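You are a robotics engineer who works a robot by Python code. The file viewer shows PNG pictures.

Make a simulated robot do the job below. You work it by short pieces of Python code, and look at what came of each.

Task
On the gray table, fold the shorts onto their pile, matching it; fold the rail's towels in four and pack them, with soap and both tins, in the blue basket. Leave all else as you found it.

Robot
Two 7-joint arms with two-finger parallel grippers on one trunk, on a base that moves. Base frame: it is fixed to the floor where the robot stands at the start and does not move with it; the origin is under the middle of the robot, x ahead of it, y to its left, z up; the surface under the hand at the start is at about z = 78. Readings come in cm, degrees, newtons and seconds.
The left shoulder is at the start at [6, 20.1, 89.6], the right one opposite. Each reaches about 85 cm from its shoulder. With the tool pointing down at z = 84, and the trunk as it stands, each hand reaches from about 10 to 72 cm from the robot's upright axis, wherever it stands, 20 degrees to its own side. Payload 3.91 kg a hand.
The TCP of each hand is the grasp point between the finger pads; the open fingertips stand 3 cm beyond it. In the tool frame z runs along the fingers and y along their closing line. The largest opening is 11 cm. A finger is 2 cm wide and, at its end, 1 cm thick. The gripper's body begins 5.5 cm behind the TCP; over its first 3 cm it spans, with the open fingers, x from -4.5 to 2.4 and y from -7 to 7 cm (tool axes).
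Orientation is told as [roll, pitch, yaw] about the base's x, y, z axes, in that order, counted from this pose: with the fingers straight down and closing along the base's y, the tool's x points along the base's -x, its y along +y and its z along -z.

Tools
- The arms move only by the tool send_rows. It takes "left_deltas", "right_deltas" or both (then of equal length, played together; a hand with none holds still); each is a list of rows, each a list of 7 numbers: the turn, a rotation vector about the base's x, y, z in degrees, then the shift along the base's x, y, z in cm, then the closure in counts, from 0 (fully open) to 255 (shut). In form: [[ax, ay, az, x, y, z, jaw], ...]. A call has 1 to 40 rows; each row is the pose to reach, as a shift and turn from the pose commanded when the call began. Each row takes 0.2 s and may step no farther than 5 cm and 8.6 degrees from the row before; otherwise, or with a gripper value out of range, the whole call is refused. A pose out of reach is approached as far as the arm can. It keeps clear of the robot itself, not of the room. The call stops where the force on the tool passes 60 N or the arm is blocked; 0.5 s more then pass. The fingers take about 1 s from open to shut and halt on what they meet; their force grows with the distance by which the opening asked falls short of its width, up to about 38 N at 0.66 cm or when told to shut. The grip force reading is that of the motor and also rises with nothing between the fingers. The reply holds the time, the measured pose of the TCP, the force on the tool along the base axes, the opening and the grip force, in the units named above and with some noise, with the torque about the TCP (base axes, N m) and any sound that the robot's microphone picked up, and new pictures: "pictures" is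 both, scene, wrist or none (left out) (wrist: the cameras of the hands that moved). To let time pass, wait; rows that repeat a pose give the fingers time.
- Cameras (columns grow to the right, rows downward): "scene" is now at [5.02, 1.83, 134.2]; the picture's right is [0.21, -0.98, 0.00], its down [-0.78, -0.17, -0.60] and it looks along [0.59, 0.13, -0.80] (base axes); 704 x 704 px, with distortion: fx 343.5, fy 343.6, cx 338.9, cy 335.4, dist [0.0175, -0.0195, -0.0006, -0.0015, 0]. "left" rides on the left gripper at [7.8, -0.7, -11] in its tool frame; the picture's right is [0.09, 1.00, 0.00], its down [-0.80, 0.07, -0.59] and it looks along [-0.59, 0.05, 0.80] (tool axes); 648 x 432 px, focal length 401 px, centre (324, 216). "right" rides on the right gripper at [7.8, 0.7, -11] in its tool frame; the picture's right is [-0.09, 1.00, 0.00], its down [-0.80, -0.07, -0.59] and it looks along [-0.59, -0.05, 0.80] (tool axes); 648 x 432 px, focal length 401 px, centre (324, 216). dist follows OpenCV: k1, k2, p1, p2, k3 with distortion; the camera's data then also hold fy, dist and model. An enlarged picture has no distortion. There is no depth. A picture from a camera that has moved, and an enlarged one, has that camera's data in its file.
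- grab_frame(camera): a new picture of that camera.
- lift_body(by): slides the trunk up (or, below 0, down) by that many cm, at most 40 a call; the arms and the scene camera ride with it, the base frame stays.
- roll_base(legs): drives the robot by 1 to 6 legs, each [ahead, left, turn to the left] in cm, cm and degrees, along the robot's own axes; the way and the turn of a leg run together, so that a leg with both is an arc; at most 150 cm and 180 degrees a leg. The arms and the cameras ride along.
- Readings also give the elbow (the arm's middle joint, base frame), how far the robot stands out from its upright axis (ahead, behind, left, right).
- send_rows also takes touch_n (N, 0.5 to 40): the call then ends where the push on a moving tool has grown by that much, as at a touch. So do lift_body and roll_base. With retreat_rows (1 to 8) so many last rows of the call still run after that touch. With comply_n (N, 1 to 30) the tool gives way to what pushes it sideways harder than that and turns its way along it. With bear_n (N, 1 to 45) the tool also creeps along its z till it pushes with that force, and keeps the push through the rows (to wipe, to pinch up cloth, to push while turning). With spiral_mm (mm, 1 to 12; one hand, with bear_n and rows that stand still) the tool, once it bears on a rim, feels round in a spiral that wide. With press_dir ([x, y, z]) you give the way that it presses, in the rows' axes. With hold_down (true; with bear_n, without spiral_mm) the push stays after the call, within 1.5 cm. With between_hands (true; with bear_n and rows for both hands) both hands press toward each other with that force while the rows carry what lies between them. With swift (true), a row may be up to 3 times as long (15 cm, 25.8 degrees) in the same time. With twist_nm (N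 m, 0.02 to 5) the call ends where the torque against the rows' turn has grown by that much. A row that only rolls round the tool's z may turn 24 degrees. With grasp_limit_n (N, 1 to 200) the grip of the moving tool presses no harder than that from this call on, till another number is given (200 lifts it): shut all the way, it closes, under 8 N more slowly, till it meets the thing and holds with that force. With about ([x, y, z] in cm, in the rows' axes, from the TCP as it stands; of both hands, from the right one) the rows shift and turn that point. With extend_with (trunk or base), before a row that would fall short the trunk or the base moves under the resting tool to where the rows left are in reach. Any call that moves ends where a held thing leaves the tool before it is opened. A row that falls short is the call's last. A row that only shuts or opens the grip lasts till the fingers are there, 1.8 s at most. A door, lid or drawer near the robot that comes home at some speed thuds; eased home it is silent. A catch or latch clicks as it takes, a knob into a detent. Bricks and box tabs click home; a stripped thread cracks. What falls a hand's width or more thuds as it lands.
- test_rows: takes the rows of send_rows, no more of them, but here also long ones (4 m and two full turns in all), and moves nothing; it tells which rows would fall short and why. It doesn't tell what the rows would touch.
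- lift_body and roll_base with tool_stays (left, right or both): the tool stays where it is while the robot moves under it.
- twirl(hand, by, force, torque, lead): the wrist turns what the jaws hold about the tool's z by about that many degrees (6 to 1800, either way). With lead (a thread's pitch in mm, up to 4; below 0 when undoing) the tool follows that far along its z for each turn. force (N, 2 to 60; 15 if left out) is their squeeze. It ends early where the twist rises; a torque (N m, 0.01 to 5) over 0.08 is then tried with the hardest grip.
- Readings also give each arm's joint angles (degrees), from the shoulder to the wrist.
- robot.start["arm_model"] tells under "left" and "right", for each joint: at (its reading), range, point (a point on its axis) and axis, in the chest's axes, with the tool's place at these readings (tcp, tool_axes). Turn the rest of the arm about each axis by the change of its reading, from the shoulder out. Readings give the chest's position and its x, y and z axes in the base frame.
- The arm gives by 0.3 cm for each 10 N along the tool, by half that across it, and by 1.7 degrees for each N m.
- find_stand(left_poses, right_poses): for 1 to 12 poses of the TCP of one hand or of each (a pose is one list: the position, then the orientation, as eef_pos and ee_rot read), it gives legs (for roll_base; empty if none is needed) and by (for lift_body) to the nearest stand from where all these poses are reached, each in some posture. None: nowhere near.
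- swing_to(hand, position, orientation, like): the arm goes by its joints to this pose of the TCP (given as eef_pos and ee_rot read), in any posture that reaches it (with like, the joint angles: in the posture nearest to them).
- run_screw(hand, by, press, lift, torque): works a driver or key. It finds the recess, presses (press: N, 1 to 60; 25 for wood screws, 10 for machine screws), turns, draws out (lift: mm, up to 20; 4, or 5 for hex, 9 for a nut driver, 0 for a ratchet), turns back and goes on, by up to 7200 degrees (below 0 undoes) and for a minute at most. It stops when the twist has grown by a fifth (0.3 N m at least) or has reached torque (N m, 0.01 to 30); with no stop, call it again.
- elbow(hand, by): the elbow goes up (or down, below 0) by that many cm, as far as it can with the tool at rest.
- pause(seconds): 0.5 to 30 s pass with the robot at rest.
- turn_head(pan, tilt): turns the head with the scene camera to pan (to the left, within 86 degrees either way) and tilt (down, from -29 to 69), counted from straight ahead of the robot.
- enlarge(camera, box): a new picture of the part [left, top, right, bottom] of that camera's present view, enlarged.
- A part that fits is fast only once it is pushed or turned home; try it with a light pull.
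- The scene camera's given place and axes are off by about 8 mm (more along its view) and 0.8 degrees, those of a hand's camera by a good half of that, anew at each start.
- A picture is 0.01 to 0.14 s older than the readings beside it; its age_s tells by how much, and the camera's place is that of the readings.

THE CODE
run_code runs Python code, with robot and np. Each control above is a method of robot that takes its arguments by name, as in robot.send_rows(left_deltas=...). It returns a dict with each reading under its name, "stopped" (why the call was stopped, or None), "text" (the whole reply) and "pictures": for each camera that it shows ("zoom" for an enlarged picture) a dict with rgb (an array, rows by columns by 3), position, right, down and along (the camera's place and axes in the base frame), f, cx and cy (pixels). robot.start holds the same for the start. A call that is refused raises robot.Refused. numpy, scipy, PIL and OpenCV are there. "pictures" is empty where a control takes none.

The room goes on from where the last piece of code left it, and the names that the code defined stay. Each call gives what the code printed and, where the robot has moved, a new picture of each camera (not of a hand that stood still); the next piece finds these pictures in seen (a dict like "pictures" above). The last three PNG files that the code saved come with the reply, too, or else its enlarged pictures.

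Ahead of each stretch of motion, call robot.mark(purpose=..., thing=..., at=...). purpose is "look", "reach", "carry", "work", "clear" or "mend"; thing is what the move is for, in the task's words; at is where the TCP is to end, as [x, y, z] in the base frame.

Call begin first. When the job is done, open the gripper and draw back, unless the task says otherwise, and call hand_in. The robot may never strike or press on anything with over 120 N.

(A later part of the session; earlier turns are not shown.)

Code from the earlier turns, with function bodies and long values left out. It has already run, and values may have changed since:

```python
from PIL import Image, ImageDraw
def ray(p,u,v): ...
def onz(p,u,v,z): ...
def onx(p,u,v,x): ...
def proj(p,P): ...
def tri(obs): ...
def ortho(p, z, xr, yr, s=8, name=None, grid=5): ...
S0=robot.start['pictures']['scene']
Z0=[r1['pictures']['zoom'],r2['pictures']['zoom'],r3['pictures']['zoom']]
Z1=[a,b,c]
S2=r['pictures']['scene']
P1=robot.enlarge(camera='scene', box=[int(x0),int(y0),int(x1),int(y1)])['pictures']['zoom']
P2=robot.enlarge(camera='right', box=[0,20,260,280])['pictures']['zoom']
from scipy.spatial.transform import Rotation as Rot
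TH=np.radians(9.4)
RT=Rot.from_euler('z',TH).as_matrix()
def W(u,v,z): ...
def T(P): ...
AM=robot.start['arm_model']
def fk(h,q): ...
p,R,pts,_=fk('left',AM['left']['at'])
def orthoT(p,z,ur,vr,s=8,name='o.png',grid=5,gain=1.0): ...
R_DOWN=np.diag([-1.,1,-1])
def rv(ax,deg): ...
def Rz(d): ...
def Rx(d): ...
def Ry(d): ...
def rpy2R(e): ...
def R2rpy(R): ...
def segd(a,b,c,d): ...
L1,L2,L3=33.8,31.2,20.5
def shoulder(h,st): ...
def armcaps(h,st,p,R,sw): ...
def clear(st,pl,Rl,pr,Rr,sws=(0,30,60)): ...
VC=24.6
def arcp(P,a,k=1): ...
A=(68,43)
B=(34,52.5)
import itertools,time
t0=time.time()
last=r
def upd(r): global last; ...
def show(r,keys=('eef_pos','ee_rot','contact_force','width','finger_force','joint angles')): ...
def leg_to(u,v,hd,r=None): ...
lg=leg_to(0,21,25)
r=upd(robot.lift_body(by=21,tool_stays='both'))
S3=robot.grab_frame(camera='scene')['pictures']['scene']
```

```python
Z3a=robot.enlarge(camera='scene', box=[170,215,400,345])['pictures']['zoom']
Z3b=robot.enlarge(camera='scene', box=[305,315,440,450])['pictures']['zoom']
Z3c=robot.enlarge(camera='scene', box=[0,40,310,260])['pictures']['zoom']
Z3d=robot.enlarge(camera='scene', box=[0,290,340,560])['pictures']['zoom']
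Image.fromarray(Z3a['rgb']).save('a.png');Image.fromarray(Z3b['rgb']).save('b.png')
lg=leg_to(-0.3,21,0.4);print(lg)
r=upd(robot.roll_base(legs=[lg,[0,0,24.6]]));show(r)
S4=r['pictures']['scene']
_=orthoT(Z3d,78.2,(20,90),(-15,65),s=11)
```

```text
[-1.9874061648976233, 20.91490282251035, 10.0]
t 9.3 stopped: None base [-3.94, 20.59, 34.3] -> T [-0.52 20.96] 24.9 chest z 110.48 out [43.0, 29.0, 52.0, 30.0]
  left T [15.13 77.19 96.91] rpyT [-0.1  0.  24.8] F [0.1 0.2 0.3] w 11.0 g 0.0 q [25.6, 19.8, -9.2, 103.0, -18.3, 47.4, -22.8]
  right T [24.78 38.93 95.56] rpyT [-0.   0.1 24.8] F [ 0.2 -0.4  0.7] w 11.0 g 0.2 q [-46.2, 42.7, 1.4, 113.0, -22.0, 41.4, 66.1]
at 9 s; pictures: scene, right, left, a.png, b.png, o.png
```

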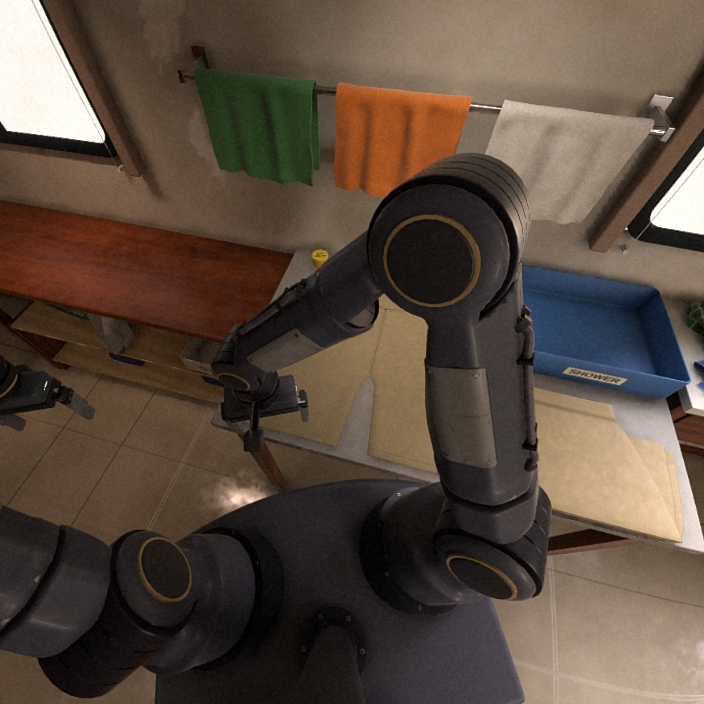

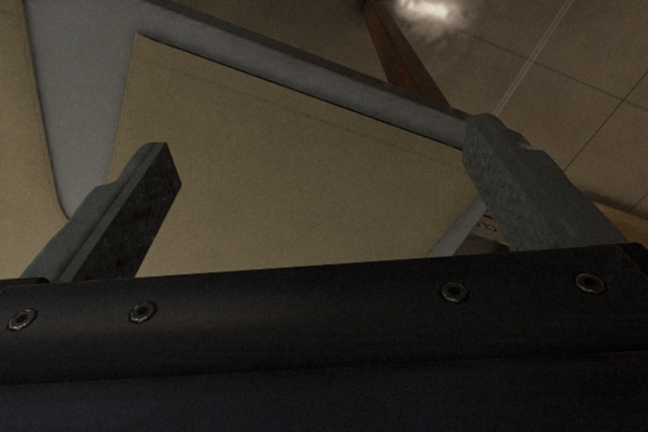

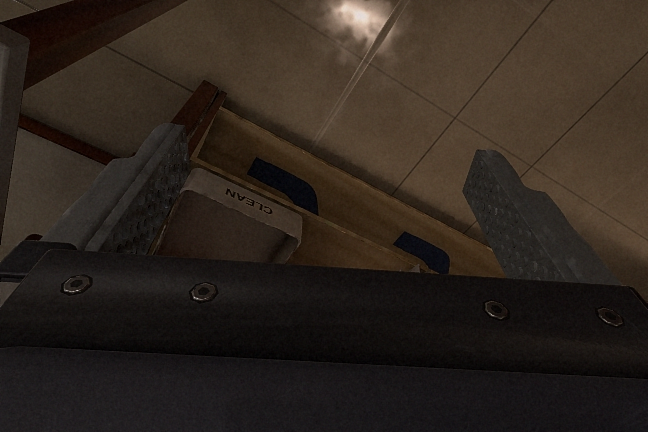

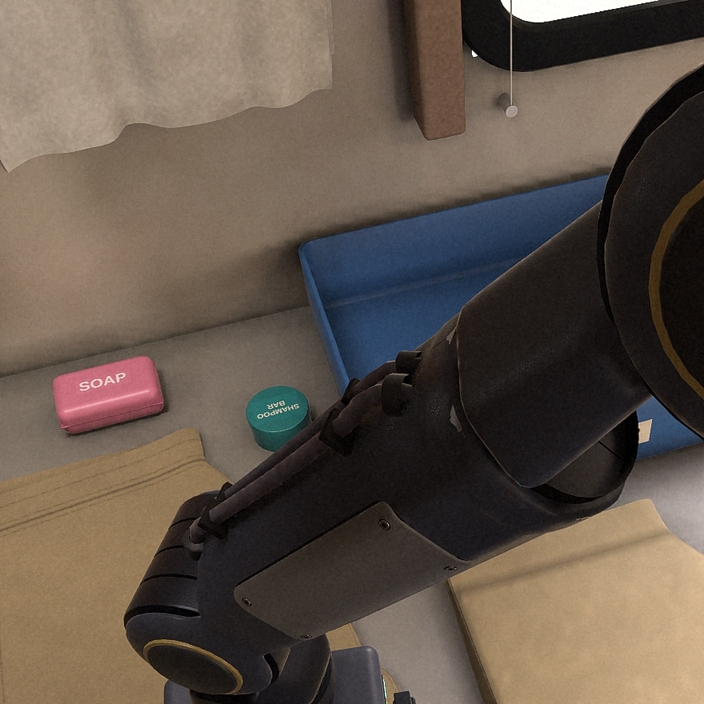

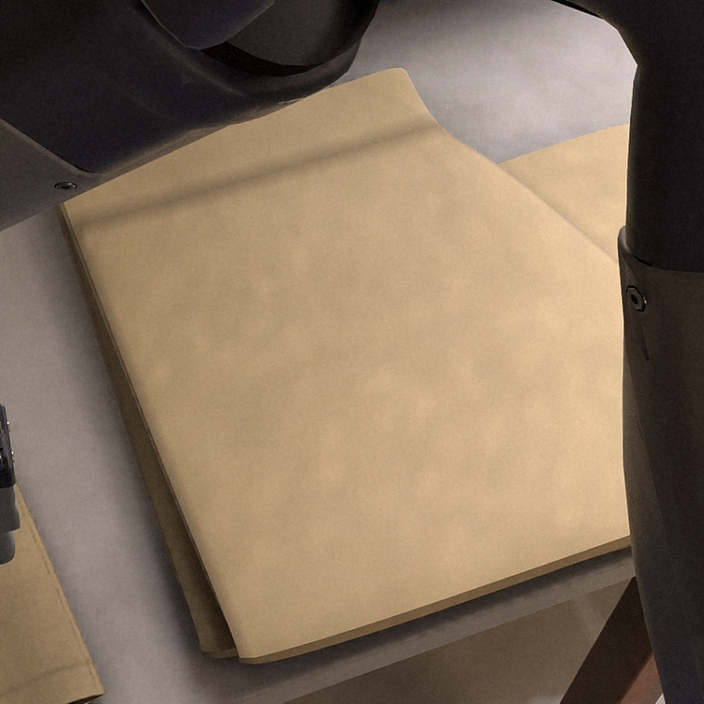

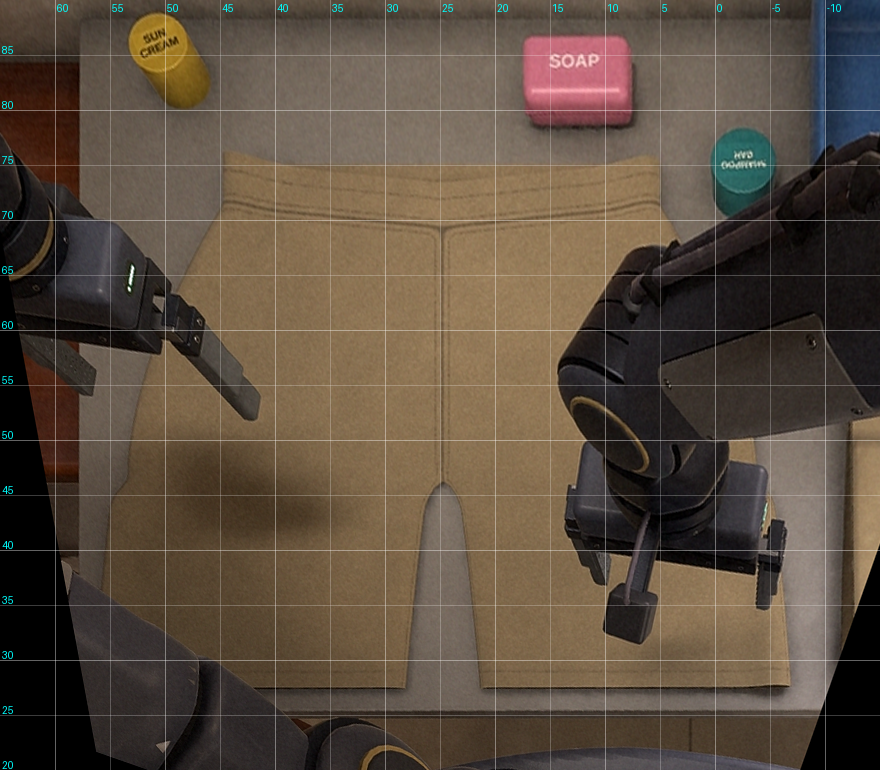

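```python
Z4a=robot.enlarge(camera='scene', box=[520,375,704,559])['pictures']['zoom']
Z4b=robot.enlarge(camera='scene', box=[510,235,704,429])['pictures']['zoom']
Z4c=robot.enlarge(camera='scene', box=[165,30,405,220])['pictures']['zoom']
Z4d=robot.enlarge(camera='scene', box=[450,60,690,250])['pictures']['zoom']
Image.fromarray(Z4a['rgb']).save('a.png');Image.fromarray(Z4b['rgb']).save('b.png');Image.fromarray(np.hstack([Z4c['rgb'],Z4d['rgb'],Z3c['rgb']])).save('c.png')
```

```text
at 9 s; pictures: a.png, b.png
```

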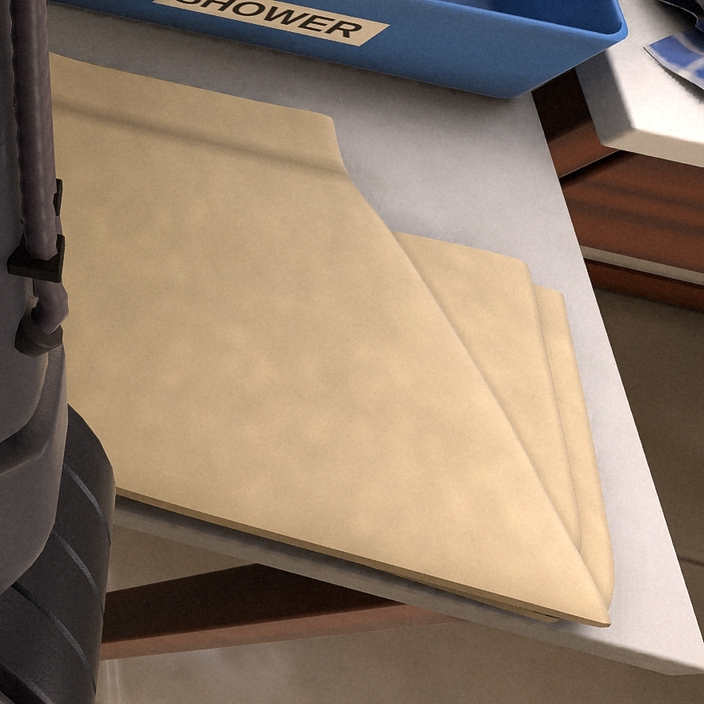

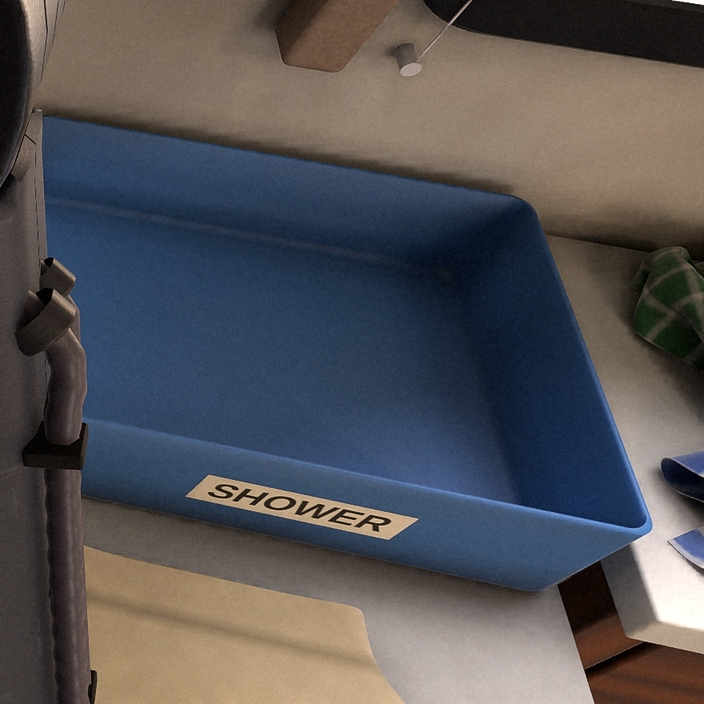

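```python
def tT(n,obs):
    X,res=tri(obs);print(n,T(X),np.round(res,2));return T(X)
tT('pile waist R corner',[(Z3b,404,69),(Z4a,331,117)])
tT('pile band R',[(Z3b,438,126),(Z4a,346,170)])
tT('pile near R',[(P1,626,432),(Z4a,609,623),(Z0[1],493,599)])
tT('pile near L',[(P1,222,553),(Z3b,243,657),(Z0[1],155,579),(P2,112,43)])
tT('pile far L',[(P1,83,241),(Z3b,62,203),(Z0[1],118,337)])
tT('table FR',[(P1,699,428),(Z0[1],555,616),(Z4a,704,673)])
tT('basket back R',[(Z4b,530,200),(Z0[1],364,106)])
tT('basket back L',[(Z3a,301,245),(Z0[1],84,100)])
print('basket bottom front R',T(onz(Z4b,540,590,78)),'front L',T(onz(Z0[1],84,308,78)))
for z in (85,86,87,88): print(z,'rim FR',T(onz(Z4b,652,528,z)),'BR',T(onz(Z4b,530,200,z)),'front',T(onz(Z4b,90,420,z)),'BL',T(onz(Z3a,301,245,z)))
Image.fromarray(Z4c['rgb']).save('a.png');Image.fromarray(Z4d['rgb']).save('b.png');Image.fromarray(Z3c['rgb']).save('c.png')
```

```text
pile waist R corner [ 52.42 -31.24  80.2 ] [0.04 0.04]
pile band R [ 48.66 -31.43  80.24] [0.14 0.14]
pile near R [ 25.57 -39.2   81.22] [0.08 0.03 0.11]
pile near L [ 25.32 -12.22  83.37] [0.13 0.28 0.32 0.08]
pile far L [ 46.39 -10.81  87.08] [0.15 0.43 0.47]
table FR [ 25.05 -45.07  79.24] [0.08 0.12 0.18]
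basket back R [ 87.62 -45.12  86.59] [0.09 0.09]
basket back L [87.88 -9.22 86.2 ] [0.15 0.15]
basket bottom front R [ 58.58 -44.95  78.  ] front L [58.53 -8.99 78.  ]
85 rim FR [ 60.28 -46.97  85.  ] BR [ 89.64 -46.81  85.  ] front [ 59.58 -12.54  85.  ] BL [89.39 -9.2  85.  ]
86 rim FR [ 59.48 -45.98  86.  ] BR [ 88.42 -45.83  86.  ] front [ 58.79 -12.05  86.  ] BL [88.18 -9.1  86.  ]
87 rim FR [ 58.69 -45.    87.  ] BR [ 87.2  -44.84  87.  ] front [ 58.   -11.56  87.  ] BL [86.97 -8.99 87.  ]
88 rim FR [ 57.89 -44.01  88.  ] BR [ 85.99 -43.86  88.  ] front [ 57.22 -11.07  88.  ] BL [85.75 -8.89 88.  ]
at 9 s; pictures: a.png, b.png, c.png
```

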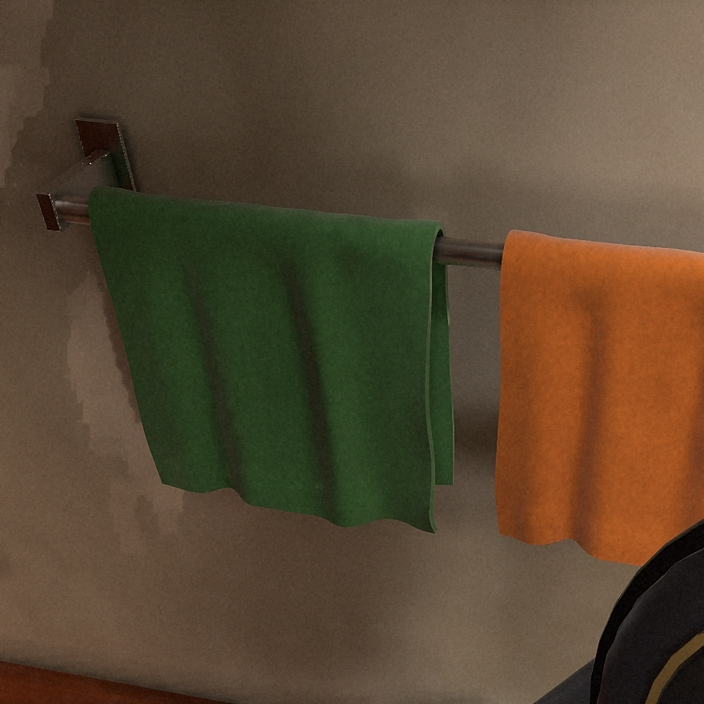

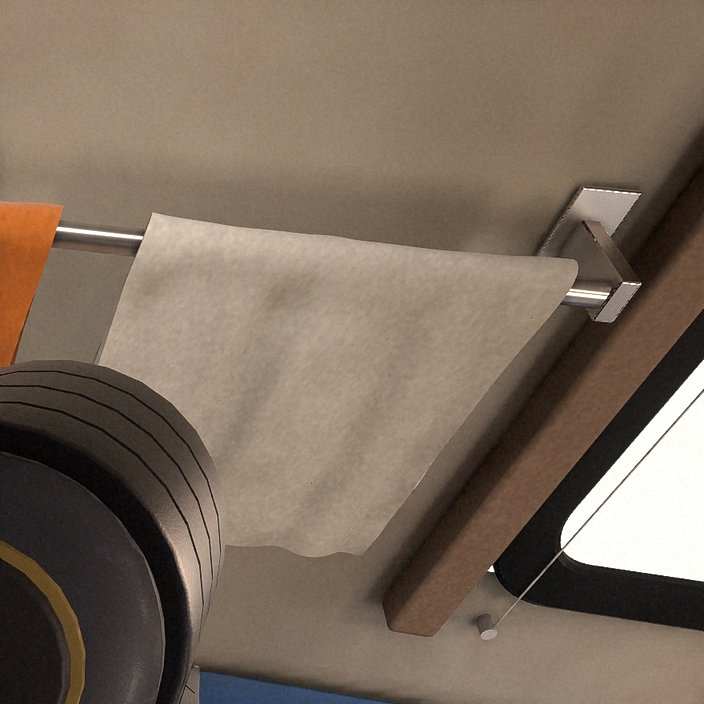

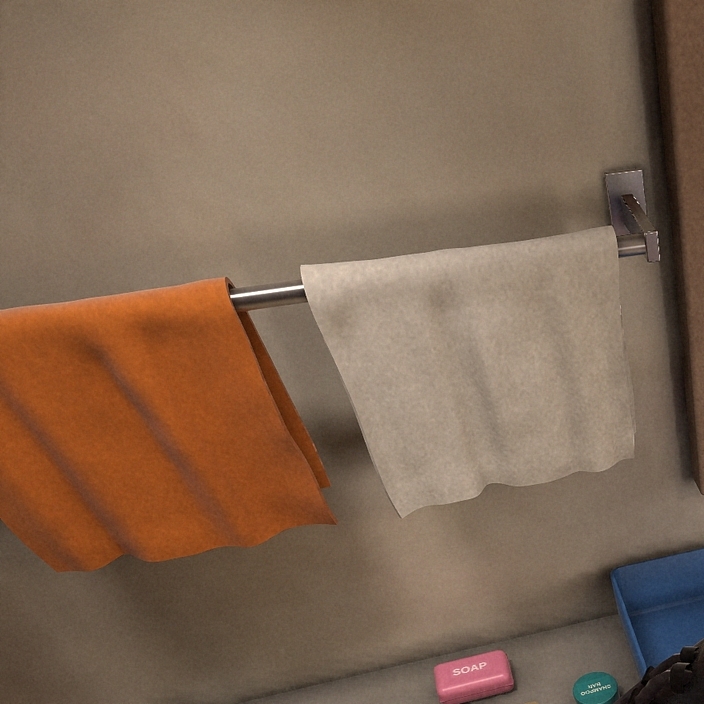

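```python
from scipy.spatial.transform import Slerp
from scipy.interpolate import PchipInterpolator
def cur(h,r=None):
    r=r or last
    return T(r[h+'_eef_pos']), RT.T@rpy2R(r[h+'_ee_rot'])
JAW={'left':11.0,'right':11.0}
def cnt(w): return float(np.clip(round(255*(1-w/11.0)),0,255))
def tip(p,R): return np.array(p,float)-R[:,2]*3.0   # TCP for a fingertip place
def tipof(h): p,R=cur(h);return p+R[:,2]*3
def dense(start,wps,smooth=True):
    # start=(p,R,w); wps=[(p,R,w),...] ; parameter = waypoint index
    ps=np.array([start[0]]+[w[0] for w in wps],float);Rs=Rot.from_matrix(np.array([start[1]]+[w[1] for w in wps]));ws=np.array([start[2]]+[w[2] for w in wps],float)
    k=np.arange(len(ps))
    return ps,Rs,ws
def plan(L=None,Rr=None,step=4.0,ang=7.5,ease=True,n=None,smooth=True,starts=None):
    hs={h:w for h,w in (('left',L),('right',Rr)) if w is not None}
    D={}
    for h,w in hs.items():
        st=(starts or {}).get(h) or (*cur(h),JAW[h])
        D[h]=dense(st,w)
    m=len(next(iter(hs.values())))
    seg=np.zeros(m)
    for h,(ps,Rs,ws) in D.items():
        assert len(ps)==m+1
        for i in range(m):
            seg[i]=max(seg[i],np.linalg.norm(ps[i+1]-ps[i])/step,np.degrees((Rs[i+1]*Rs[i].inv()).magnitude())/ang,abs(ws[i+1]-ws[i])/4,0.3)
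    k=np.r_[0,np.cumsum(seg)]
    N=n or max(1,int(np.ceil(k[-1]+(1.5 if ease else 0))))
    while True:
        t=np.arange(1,N+1)/N
        if ease and N>3:
            e=min(0.3,1.5/N);vv=1/(1-e)
            s=np.where(t<e,vv*t*t/(2*e),np.where(t>1-e,1-vv*(1-t)**2/(2*e),vv*(t-e/2)))
        else: s=t
        s=np.clip(s*k[-1],0,k[-1]);out={};ok=True
        for h,(ps,Rs,ws) in D.items():
            if smooth and m>1:
                from scipy.interpolate import CubicSpline
                P=PchipInterpolator(k,ps,axis=0)(s)
            else: P=np.stack([np.interp(s,k,ps[:,j]) for j in range(3)],1)
            Q=Slerp(k,Rs)(s);wv=np.interp(s,k,ws)
            dp=(P-ps[0])@RT.T;dr=np.degrees((Q*Rs[0].inv()).as_rotvec())@RT.T
            PP=np.vstack([ps[0],P]);QQ=Rot.concatenate([Rs[0],Q])
            if np.linalg.norm(np.diff(PP,axis=0),axis=1).max()>4.9 or np.degrees((QQ[1:]*QQ[:-1].inv()).magnitude()).max()>8.4: ok=False
            out[h+'_deltas']=[[*map(float,a),*map(float,b),cnt(c)] for a,b,c in zip(dr,dp,wv)]
        if ok: return out
        N+=1
def go(L=None,Rr=None,step=4.0,ang=7.5,ease=True,n=None,smooth=True,hold=0,test=True,quiet=False,**kw):
    rows=plan(L,Rr,step,ang,ease,n,smooth)
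    for k_ in rows: rows[k_]+= [rows[k_][-1]]*hold
    if test:
        t=robot.test_rows(**rows)['text']
        if 'short' in t and 'no row' not in t.lower() and 'none' not in t.lower()[:40]:
            print('TEST:',t);raise RuntimeError('rows fall short')
    r=upd(robot.send_rows(**rows,**kw))
    if L is not None: JAW['left']=L[-1][2]
    if Rr is not None: JAW['right']=Rr[-1][2]
    if not quiet: show(r)
    return r
def test(L=None,Rr=None,**kw):
    rows=plan(L,Rr,**kw);print(len(next(iter(rows.values()))),'rows:',robot.test_rows(**rows)['text'])
ZT=78.3
RA=Ry(-20)@R_DOWN
RB=Rx(-15)@Rz(-90)@R_DOWN
print(RA[:,2],RB[:,2],RB[:,0])
Aw=[(np.array([52,40,95.]),Ry(-12)@Rz(8)@R_DOWN,7),(tip([70,41.6,ZT+2.5],RA),RA,4.5)]
Bw=[(np.array([28,62,94.]),Rx(-8)@Rz(-50)@R_DOWN,7),(tip([32.75,54.0,ZT+2.5],RB),RB,4.5)]
test(Bw,Aw)
_=orthoT(Z4a,80.5,(20,62),(-50,-8),s=14,name='a.png')
_=orthoT(Z3b,80.5,(20,62),(-50,-8),s=14,name='b.png')
```

```text
[ 0.34  0.   -0.94] [ 0.   -0.26 -0.97] [-0.    0.97 -0.26]
17 rows: every row is in reach
at 9 s; pictures: scene, a.png, b.png
```

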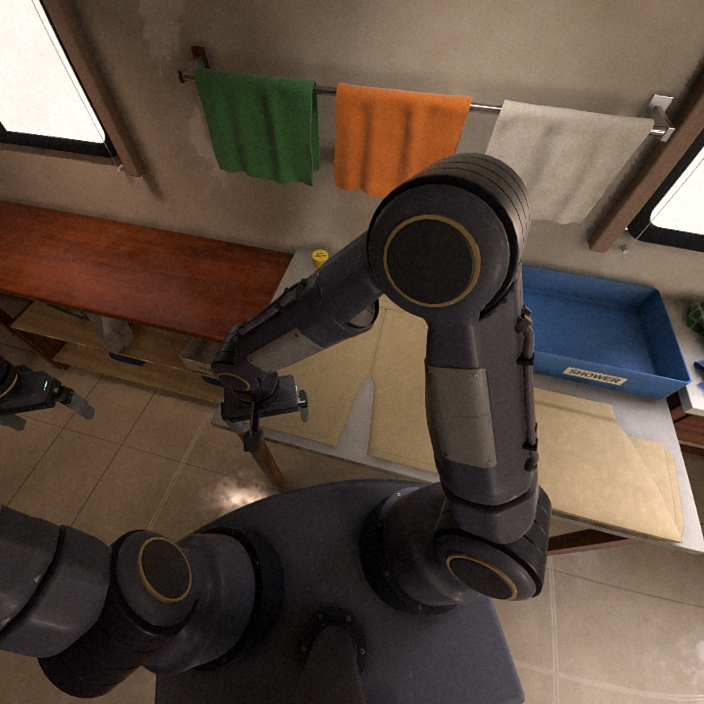

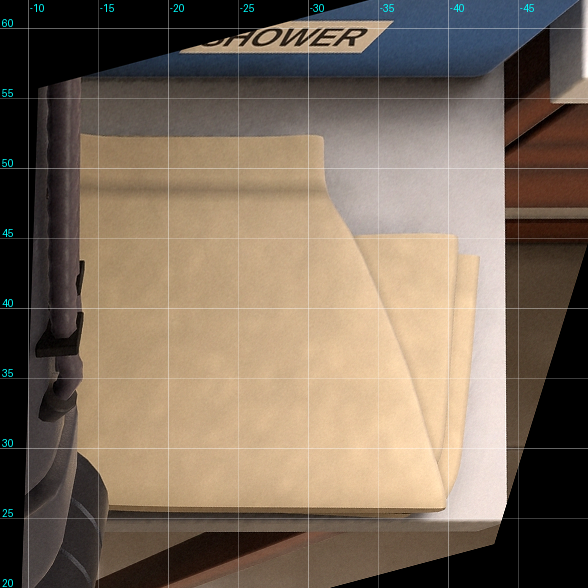

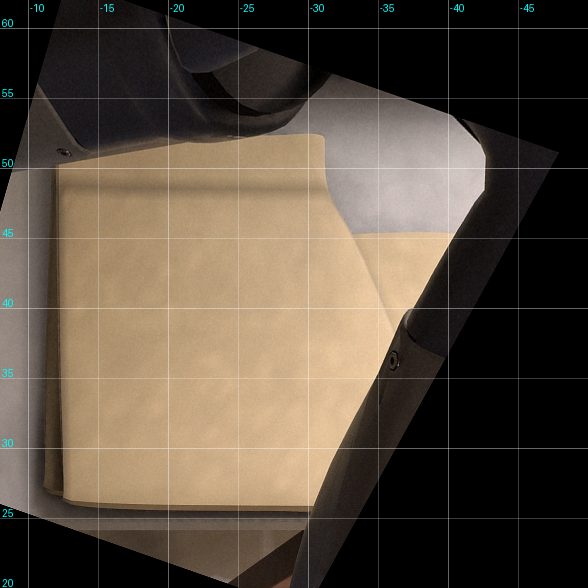

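```python
robot.mark(purpose='reach',thing='the shorts',at=list(W(*tip([70,41.6,ZT],RA))))
r=go(Bw,Aw,pictures='both')
```

```text
t 14.1 stopped: None base [-3.94, 20.59, 34.3] -> T [-0.52 20.96] 24.9 chest z 110.47 out [74.0, 29.0, 43.0, 29.0]
  left T [32.67 54.73 83.76] rpyT [  0.1 -15.  -90.2] F [ 0.3  0.4 -0.2] w 4.41 g 0.1 q [18.9, 51.4, 17.9, 102.6, -35.3, 38.3, -90.7]
  right T [68.93 41.46 83.7 ] rpyT [ -0.1 -19.9   0.2] F [-0.1 -0.1  0. ] w 4.39 g 0.0 q [-13.7, 81.1, -13.1, 41.9, -25.0, 47.0, 50.0]
  NOTE: ["left joints allow a turn about the tool's z of: [100.0, -340.0]", "right joints allow a turn about the tool's z of: [140.0, -230.0]"]
at 14 s; pictures: scene, right, left
```

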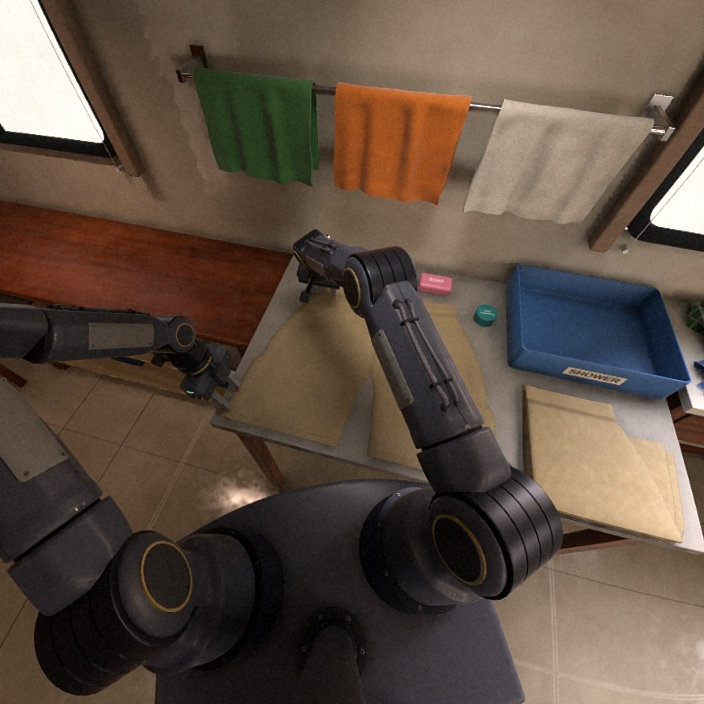

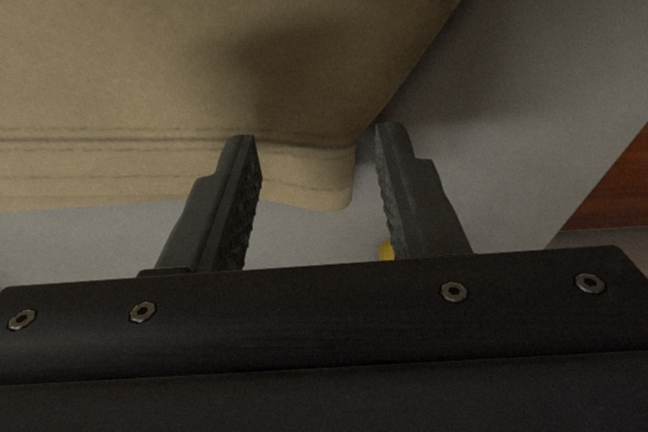

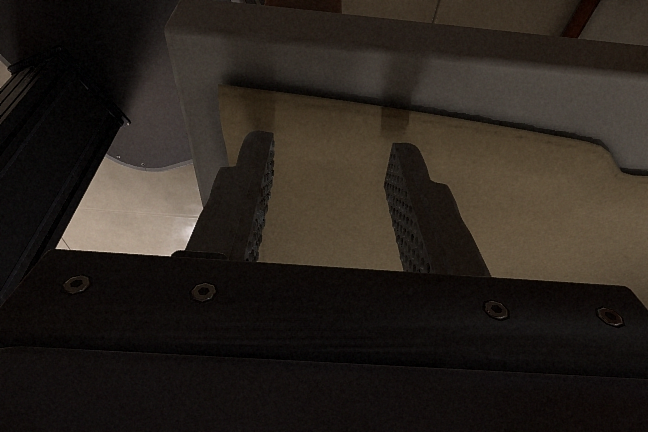

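```python
S5=r['pictures']['scene'];pr=r['pictures']['right'];pl=r['pictures']['left']
for uv in [(355,143),(349,206),(462,0),(400,85)]: print('R edge',T(onz(pr,*uv,78.3)))
for uv in [(221,87),(400,108),(600,141),(225,150)]: print('L edge',T(onz(pl,*uv,78.3)))
print('table corner',T(onz(pl,168,30,78)))
print(tri([(pl,221,87),(S5,225,416)]))
Z5a=robot.enlarge(camera='scene', box=[500,250,704,454])['pictures']['zoom']
Z5b=robot.enlarge(camera='scene', box=[500,370,704,574])['pictures']['zoom']
Z5c=robot.enlarge(camera='scene', box=[320,60,500,240])['pictures']['zoom']
Z5d=robot.enlarge(camera='scene', box=[450,60,690,250])['pictures']['zoom']
_=orthoT(pr,78.3,(60,82),(30,55),s=24,name='a.png',grid=2,gain=1.5)
_=orthoT(pl,78.3,(22,48),(42,62),s=24,name='b.png',grid=2,gain=2)
_=orthoT(Z5b,80.5,(20,62),(-50,-5),s=14,name='c.png')
```

```text
R edge [71.65 42.84 78.3 ]
R edge [76.72 42.41 78.3 ]
R edge [65.34 46.47 78.3 ]
R edge [68.56 44.69 78.3 ]
L edge [28.26 55.39 78.3 ]
L edge [35.67 55.1  78.3 ]
L edge [44.96 54.24 78.3 ]
L edge [28.04 51.97 78.3 ]
table corner [26.51 57.43 78.  ]
(array([18.55, 59.08, 77.93]), [np.float64(0.23865363239256035), np.float64(0.23865363239256385)])
at 14 s; pictures: a.png, b.png, c.png
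```

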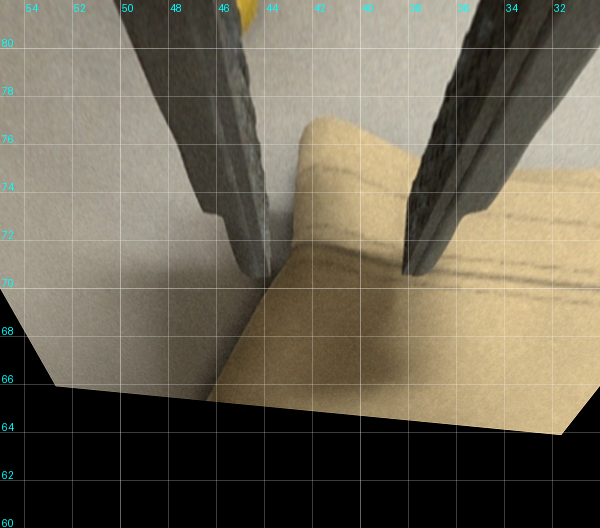

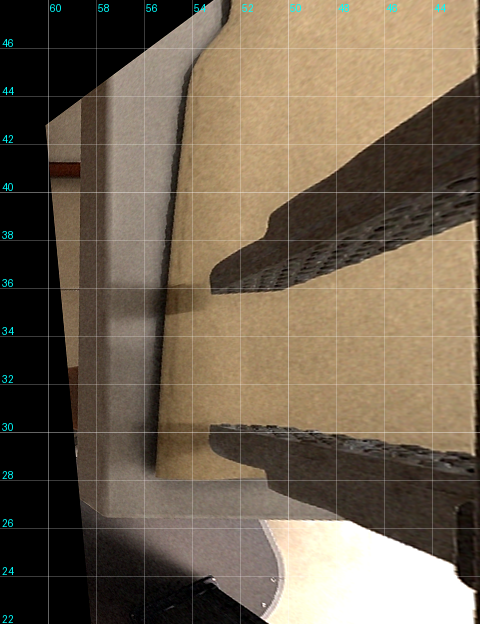

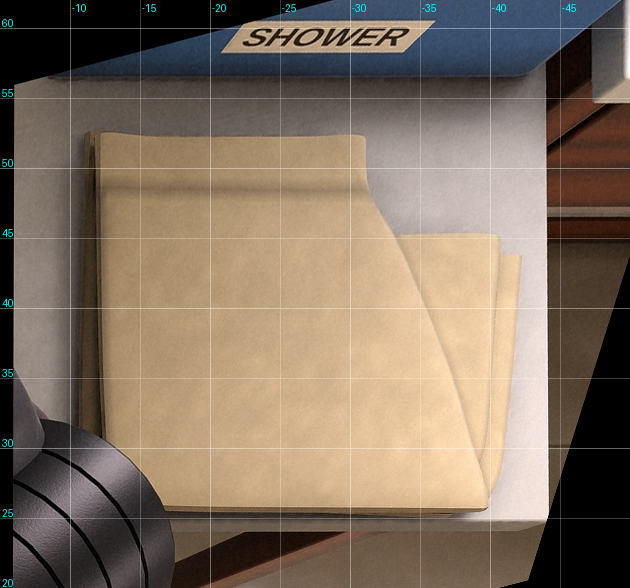

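```python
a=robot.enlarge(camera='right', box=[200,60,440,260])['pictures']['zoom']
b=robot.enlarge(camera='scene', box=[270,225,390,345])['pictures']['zoom']
c=robot.enlarge(camera='scene', box=[195,340,295,440])['pictures']['zoom']
print(proj(b,[W(76.2,44.6,78.3),W(71.6,44.6,78.3),W(65,48.3,78.3),W(70,39.3,80.8),W(70,43.7,80.8)]))
print(proj(pr,[W(70,39.3,80.8),W(70,43.7,80.8),W(76.2,44.6,78.3),W(71.6,44.6,78.3),W(80,58,78),W(70,58,78)]))
```

```text
[[331.05 313.11]
 [306.18 376.16]
 [196.85 457.49]
 [398.25 385.39]
 [312.51 368.37]]
[[270.55 166.6 ]
 [380.63 158.24]
 [387.97 197.89]
 [393.12 139.31]
 [600.22 214.6 ]
 [718.47  81.43]]
at 14 s; pictures: 037_zoom.png, 038_zoom.png, 039_zoom.png
```

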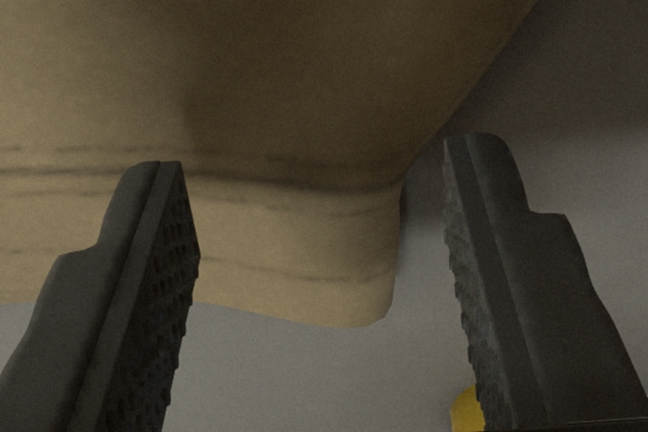

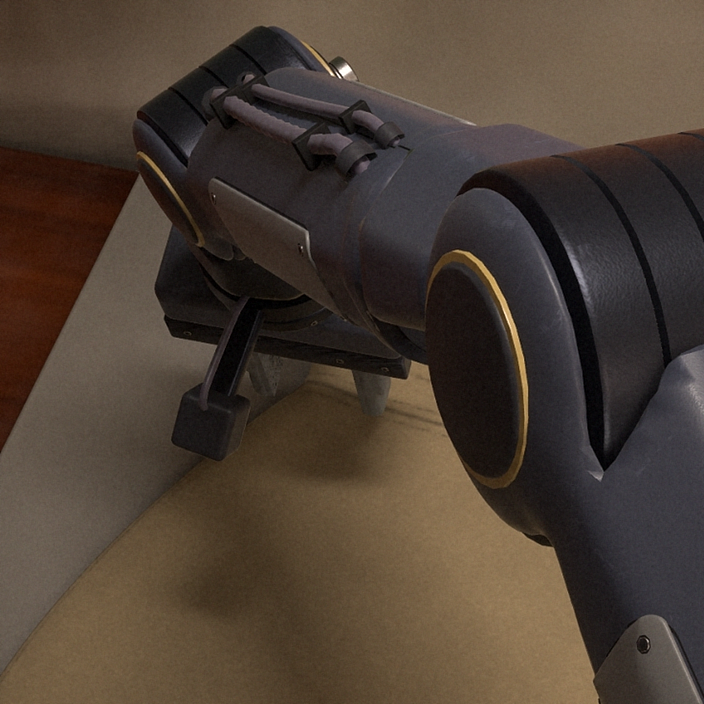

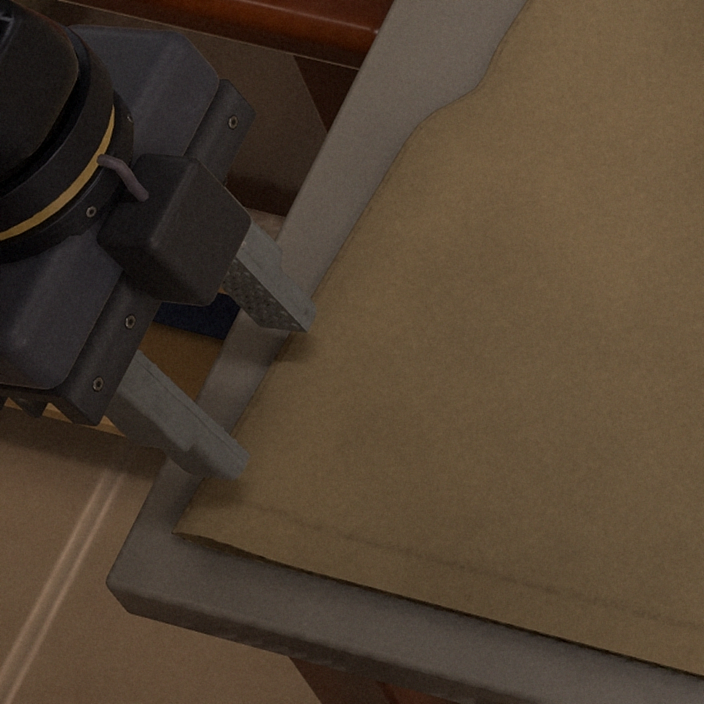

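```python
tT('right finger tip near-inner corner',[(a,180,163),(b,364,414)])
tT('band seam at edge',[(a,400,186),(b,309,380)])
tT('left hand near tip',[(c,243,478),(pl,272,133)])
tT('left hem corner',[(c,173,531),(pl,221,87)])
tT('left step',[(c,418,125),(pl,603,142)])
tT('table corner',[(c,108,580),(pl,168,30)])
print(tipof('left'),tipof('right'))
_=orthoT(b,78.3,(56,82),(28,60),s=22,name='a.png',grid=2,gain=1.8)
_=orthoT(Z3d,78.3,(56,82),(28,60),s=22,name='b.png',grid=2,gain=1.5)
_=orthoT(Z1[2],78.3,(56,82),(28,60),s=22,name='c.png',grid=2,gain=1.5)
```

```text
right finger tip near-inner corner [65.59 39.79 83.44] [0.05 0.05]
band seam at edge [66.51 42.67 83.61] [0.23 0.23]
left hand near tip [29.9  54.41 79.41] [0.55 0.55]
left hem corner [27.83 56.01 78.76] [0.62 0.62]
left step [44.15 54.7  78.89] [0.33 0.33]
table corner [25.94 57.66 77.84] [0.6 0.6]
[32.67 53.95 80.86] [69.95 41.46 80.88]
at 14 s; pictures: a.png, b.png, c.png
```

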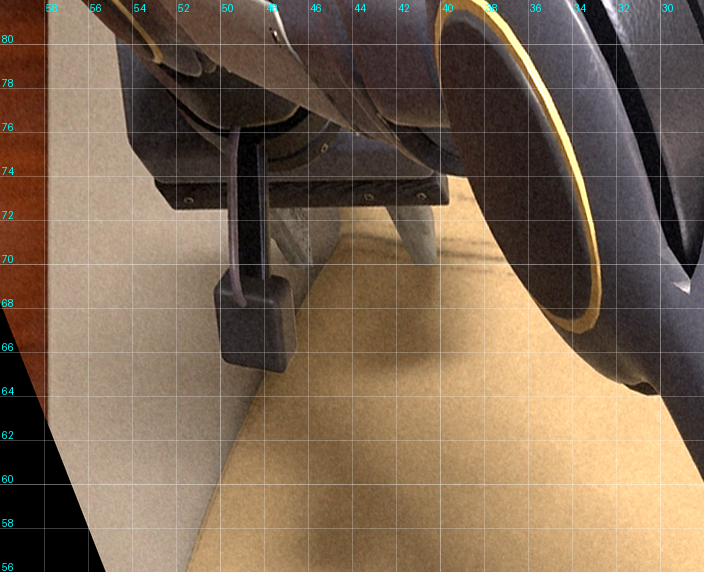

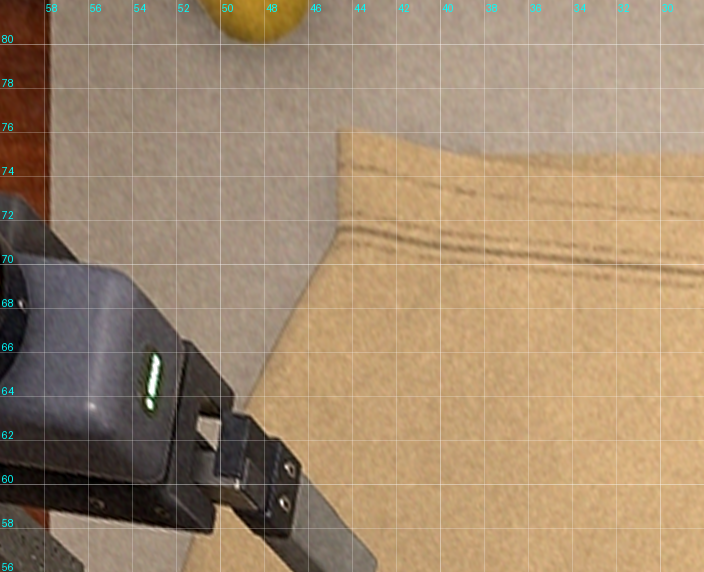

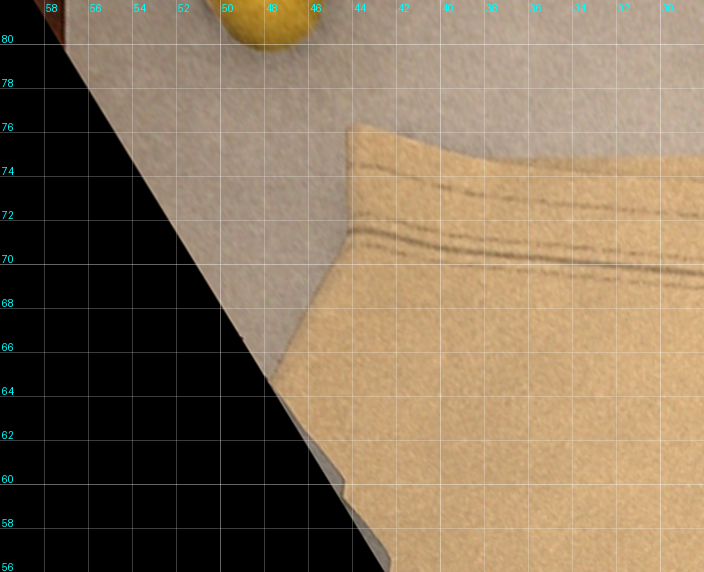

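```python
r=go([(tip([32.75,53.6,79.3],RB),RB,4.5)],[(tip([70,40.5,79.4],RA),RA,4.5)],n=3,quiet=True)
def still(hs,n,w=None): return {h+'_deltas':[[0,0,0,0,0,0,cnt(w or JAW[h])]]*n for h in hs}
r=upd(robot.send_rows(**still(('left','right'),6),bear_n=7,press_dir=[0,0,-1],pictures='wrist'));show(r)
print(tipof('left'),tipof('right'))
```

```text
t 16.5 stopped: None base [-3.94, 20.59, 34.3] -> T [-0.52 20.96] 24.9 chest z 110.51 out [74.0, 29.0, 43.0, 29.0]
  left T [32.75 54.34 81.35] rpyT [ -0.1 -15.  -89.6] F [-1.2  0.8 10.1] w 4.41 g 0.1 q [18.3, 55.1, 16.1, 101.4, -36.6, 35.7, -89.5]
  right T [68.98 40.54 81.43] rpyT [ -0.  -20.3  -0.3] F [-0.5 -0.1  7.4] w 4.39 g 0.1 q [-12.6, 82.8, -13.9, 42.6, -25.3, 44.1, 50.9]
  NOTE: ["left joints allow a turn about the tool's z of: [100.0, -340.0]", "right joints allow a turn about the tool's z of: [140.0, -230.0]"]
[32.76 53.56 78.45] [70.02 40.53 78.62]
at 17 s; pictures: scene, right, left
```

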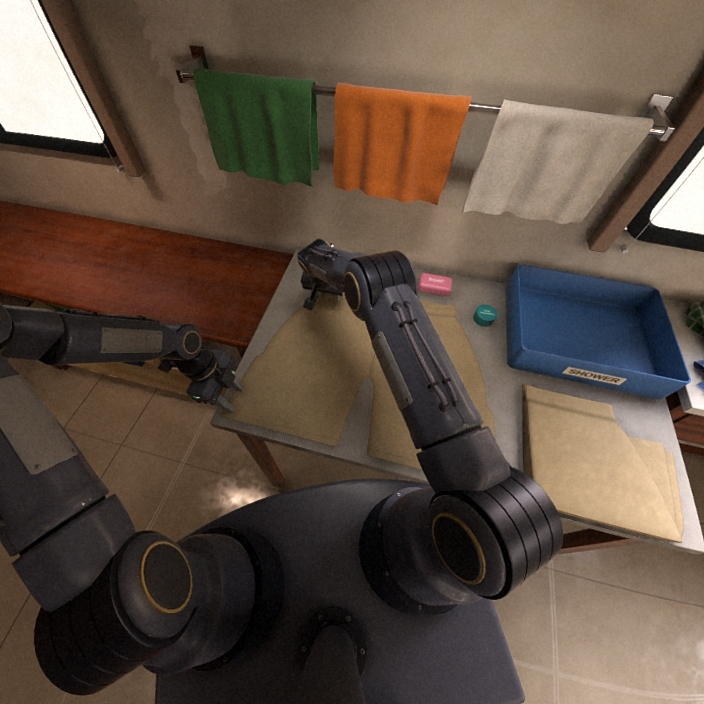

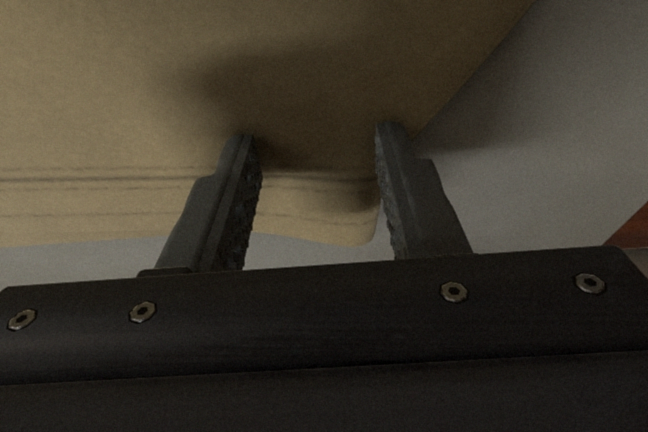

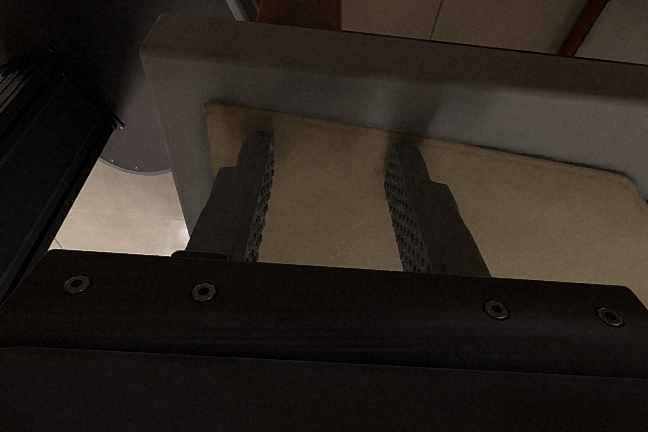

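```python
def pinch(shifts,n=8,force=7,extra=3,**kw):
    rows={}
    for h,s in shifts.items():
        w0=JAW[h];rr=[]
        for i in range(1,n+1+extra):
            f=min(1,i/n);fs=min(1,max(0,i-0.5)/n)
            rr.append([0,0,0,*map(float,W(*s)*fs),cnt(w0*(1-f))])
        rows[h+'_deltas']=rr
    r=upd(robot.send_rows(**rows,bear_n=force,press_dir=[0,0,-1],**kw))
    for h in shifts: JAW[h]=0
    show(r);return r
robot.mark(purpose='work',thing='the shorts',at=list(W(69,38.5,81.4)))
r=pinch({'left':(1.9,0,0),'right':(0,-1.9,0)},pictures='wrist')
print(tipof('left'),tipof('right'))
a=robot.enlarge(camera='scene', box=[180,320,300,440])['pictures']['zoom']
```

```text
t 18.9 stopped: None base [-3.94, 20.59, 34.3] -> T [-0.52 20.96] 24.9 chest z 110.48 out [73.0, 29.0, 42.0, 29.0]
  left T [34.66 54.41 81.36] rpyT [ -0.3 -15.1 -89.7] F [-1.4  0.   7.5] w 0.87 g 21.7 q [17.2, 56.9, 17.0, 97.4, -35.8, 38.4, -90.0]
  right T [68.9  38.79 81.45] rpyT [  0.4 -20.5  -0.3] F [-0.8  1.5  6.4] w 0.74 g 14.9 q [-12.0, 79.9, -14.5, 48.3, -25.7, 40.3, 50.9]
  NOTE: ["left joints allow a turn about the tool's z of: [100.0, -340.0]", "right joints allow a turn about the tool's z of: [140.0, -230.0]"]
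[34.65 53.63 78.46] [69.95 38.8  78.64]
at 19 s; pictures: scene, right, left, 045_zoom.png
```

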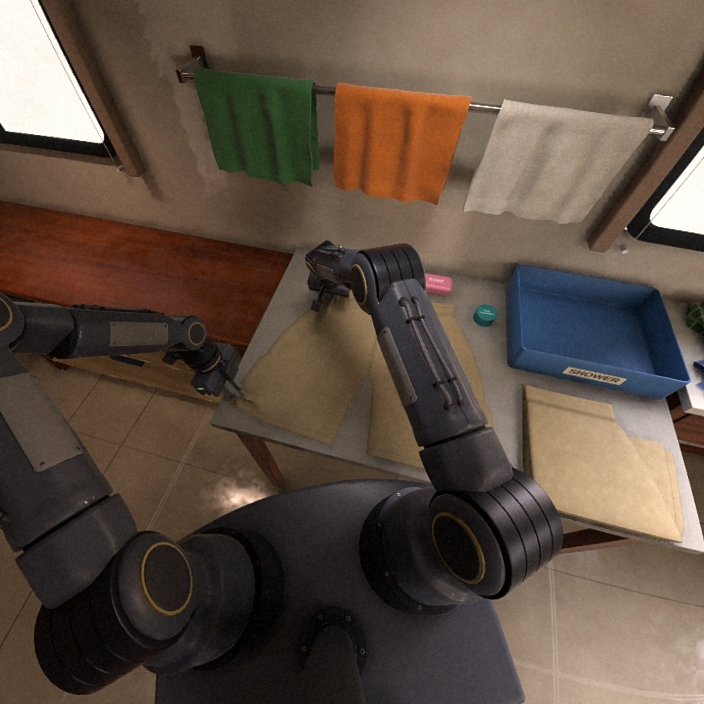

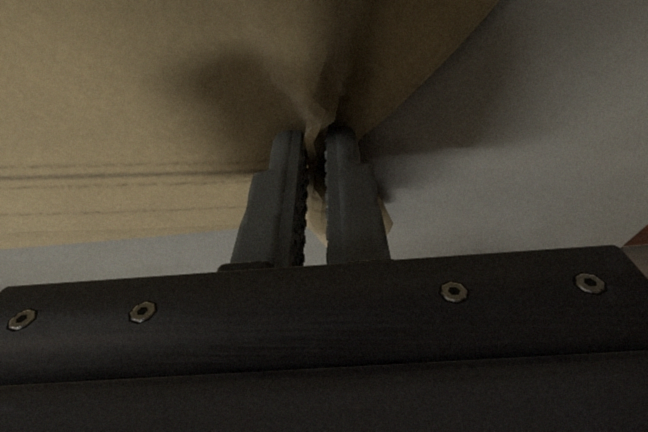

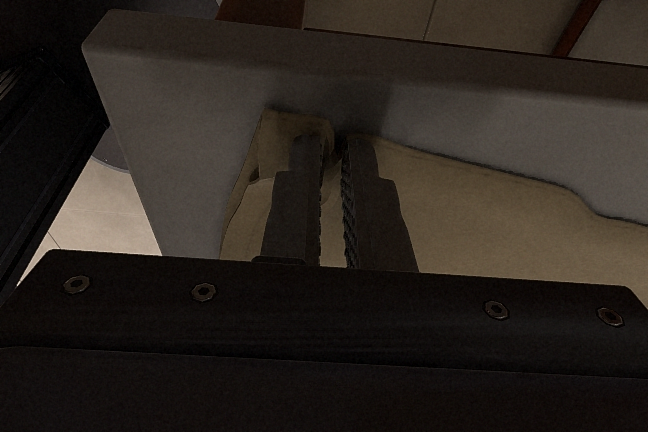

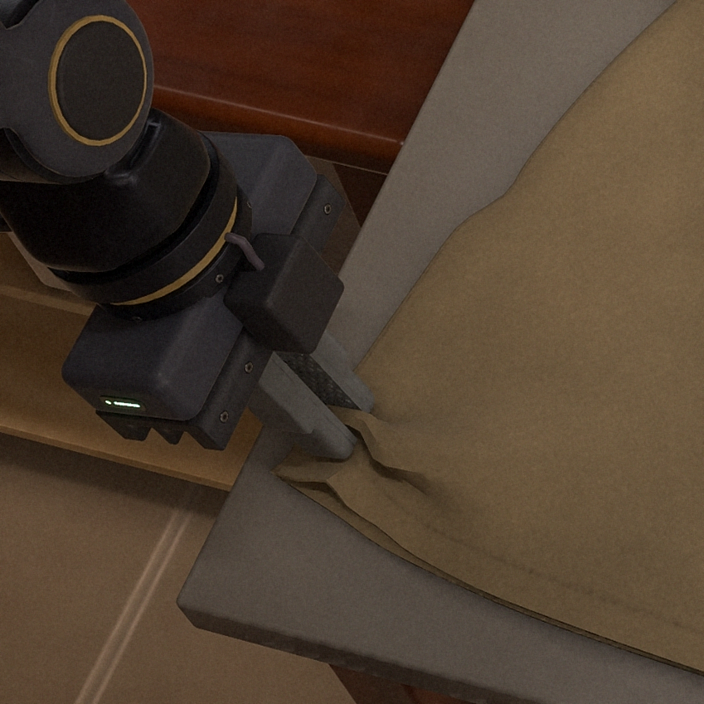

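```python
VC=24.1
def Bp(u,v,h,t): R=Rx(t)@Rz(-90)@R_DOWN;return (tip([u,v,78.4+h],R),R,0)
def Ap(u,v,h,t): R=Rx(t)@RA;return (tip([u,v,78.5+h],R),R,0)
B1=[Bp(34.8,52.3,6,-12),Bp(35.2,46.5,17,-2),Bp(35.6,35.5,25,12)]
A1=[Ap(69.9,38.2,3,2),Ap(69.8,36.6,6.5,7),Ap(69.7,34.0,9.5,12)]
D=20
B3=[Bp(35.3,5+D,20,25),Bp(35,-2+D,10,38),Bp(34.7,-5+D,1.5,45)]
A3=[Ap(69.8,12.5+D,7.5,20),Ap(69.9,10.8+D,4.5,26),Ap(69.9,9.8+D,1.5,30)]
test(B1+B3,A1+A3)
robot.mark(purpose='work',thing='the shorts',at=list(W(*A1[-1][0])))
r=go(B1,A1,step=3,pictures='both')
```

```text
19 rows: left hand would fall short: row 12, 13, 14, 15, 16, 17, 18, 19 (row 12: the arm would meet the other arm; short by 0.8 cm and 1.0 degrees; the last pose is in reach with the trunk moved by -20.0 cm; with extend_with the robot looks for a place from which the rows are in reach)
t 22.7 stopped: None base [-3.94, 20.59, 34.3] -> T [-0.52 20.96] 24.9 chest z 110.47 out [70.0, 29.0, 30.0, 29.0]
  left T [ 35.65  34.76 106.09] rpyT [  0.2  12.  -90. ] F [ 0.3 -0.  -0.6] w 0.42 g 4.9 q [-30.8, 37.9, 19.5, 96.9, -37.8, 73.2, -47.4]
  right T [68.69 33.28 90.36] rpyT [ 12.4 -19.3  -4.3] F [-0.2 -0.5 -0.5] w 0.7 g 13.4 q [-5.8, 59.3, -7.8, 68.5, -22.0, 31.5, 42.7]
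  NOTE: ["left joints allow a turn about the tool's z of: [140.0, -290.0]", "right joints allow a turn about the tool's z of: [140.0, -240.0]"]
at 24 s; pictures: scene, right, left
```

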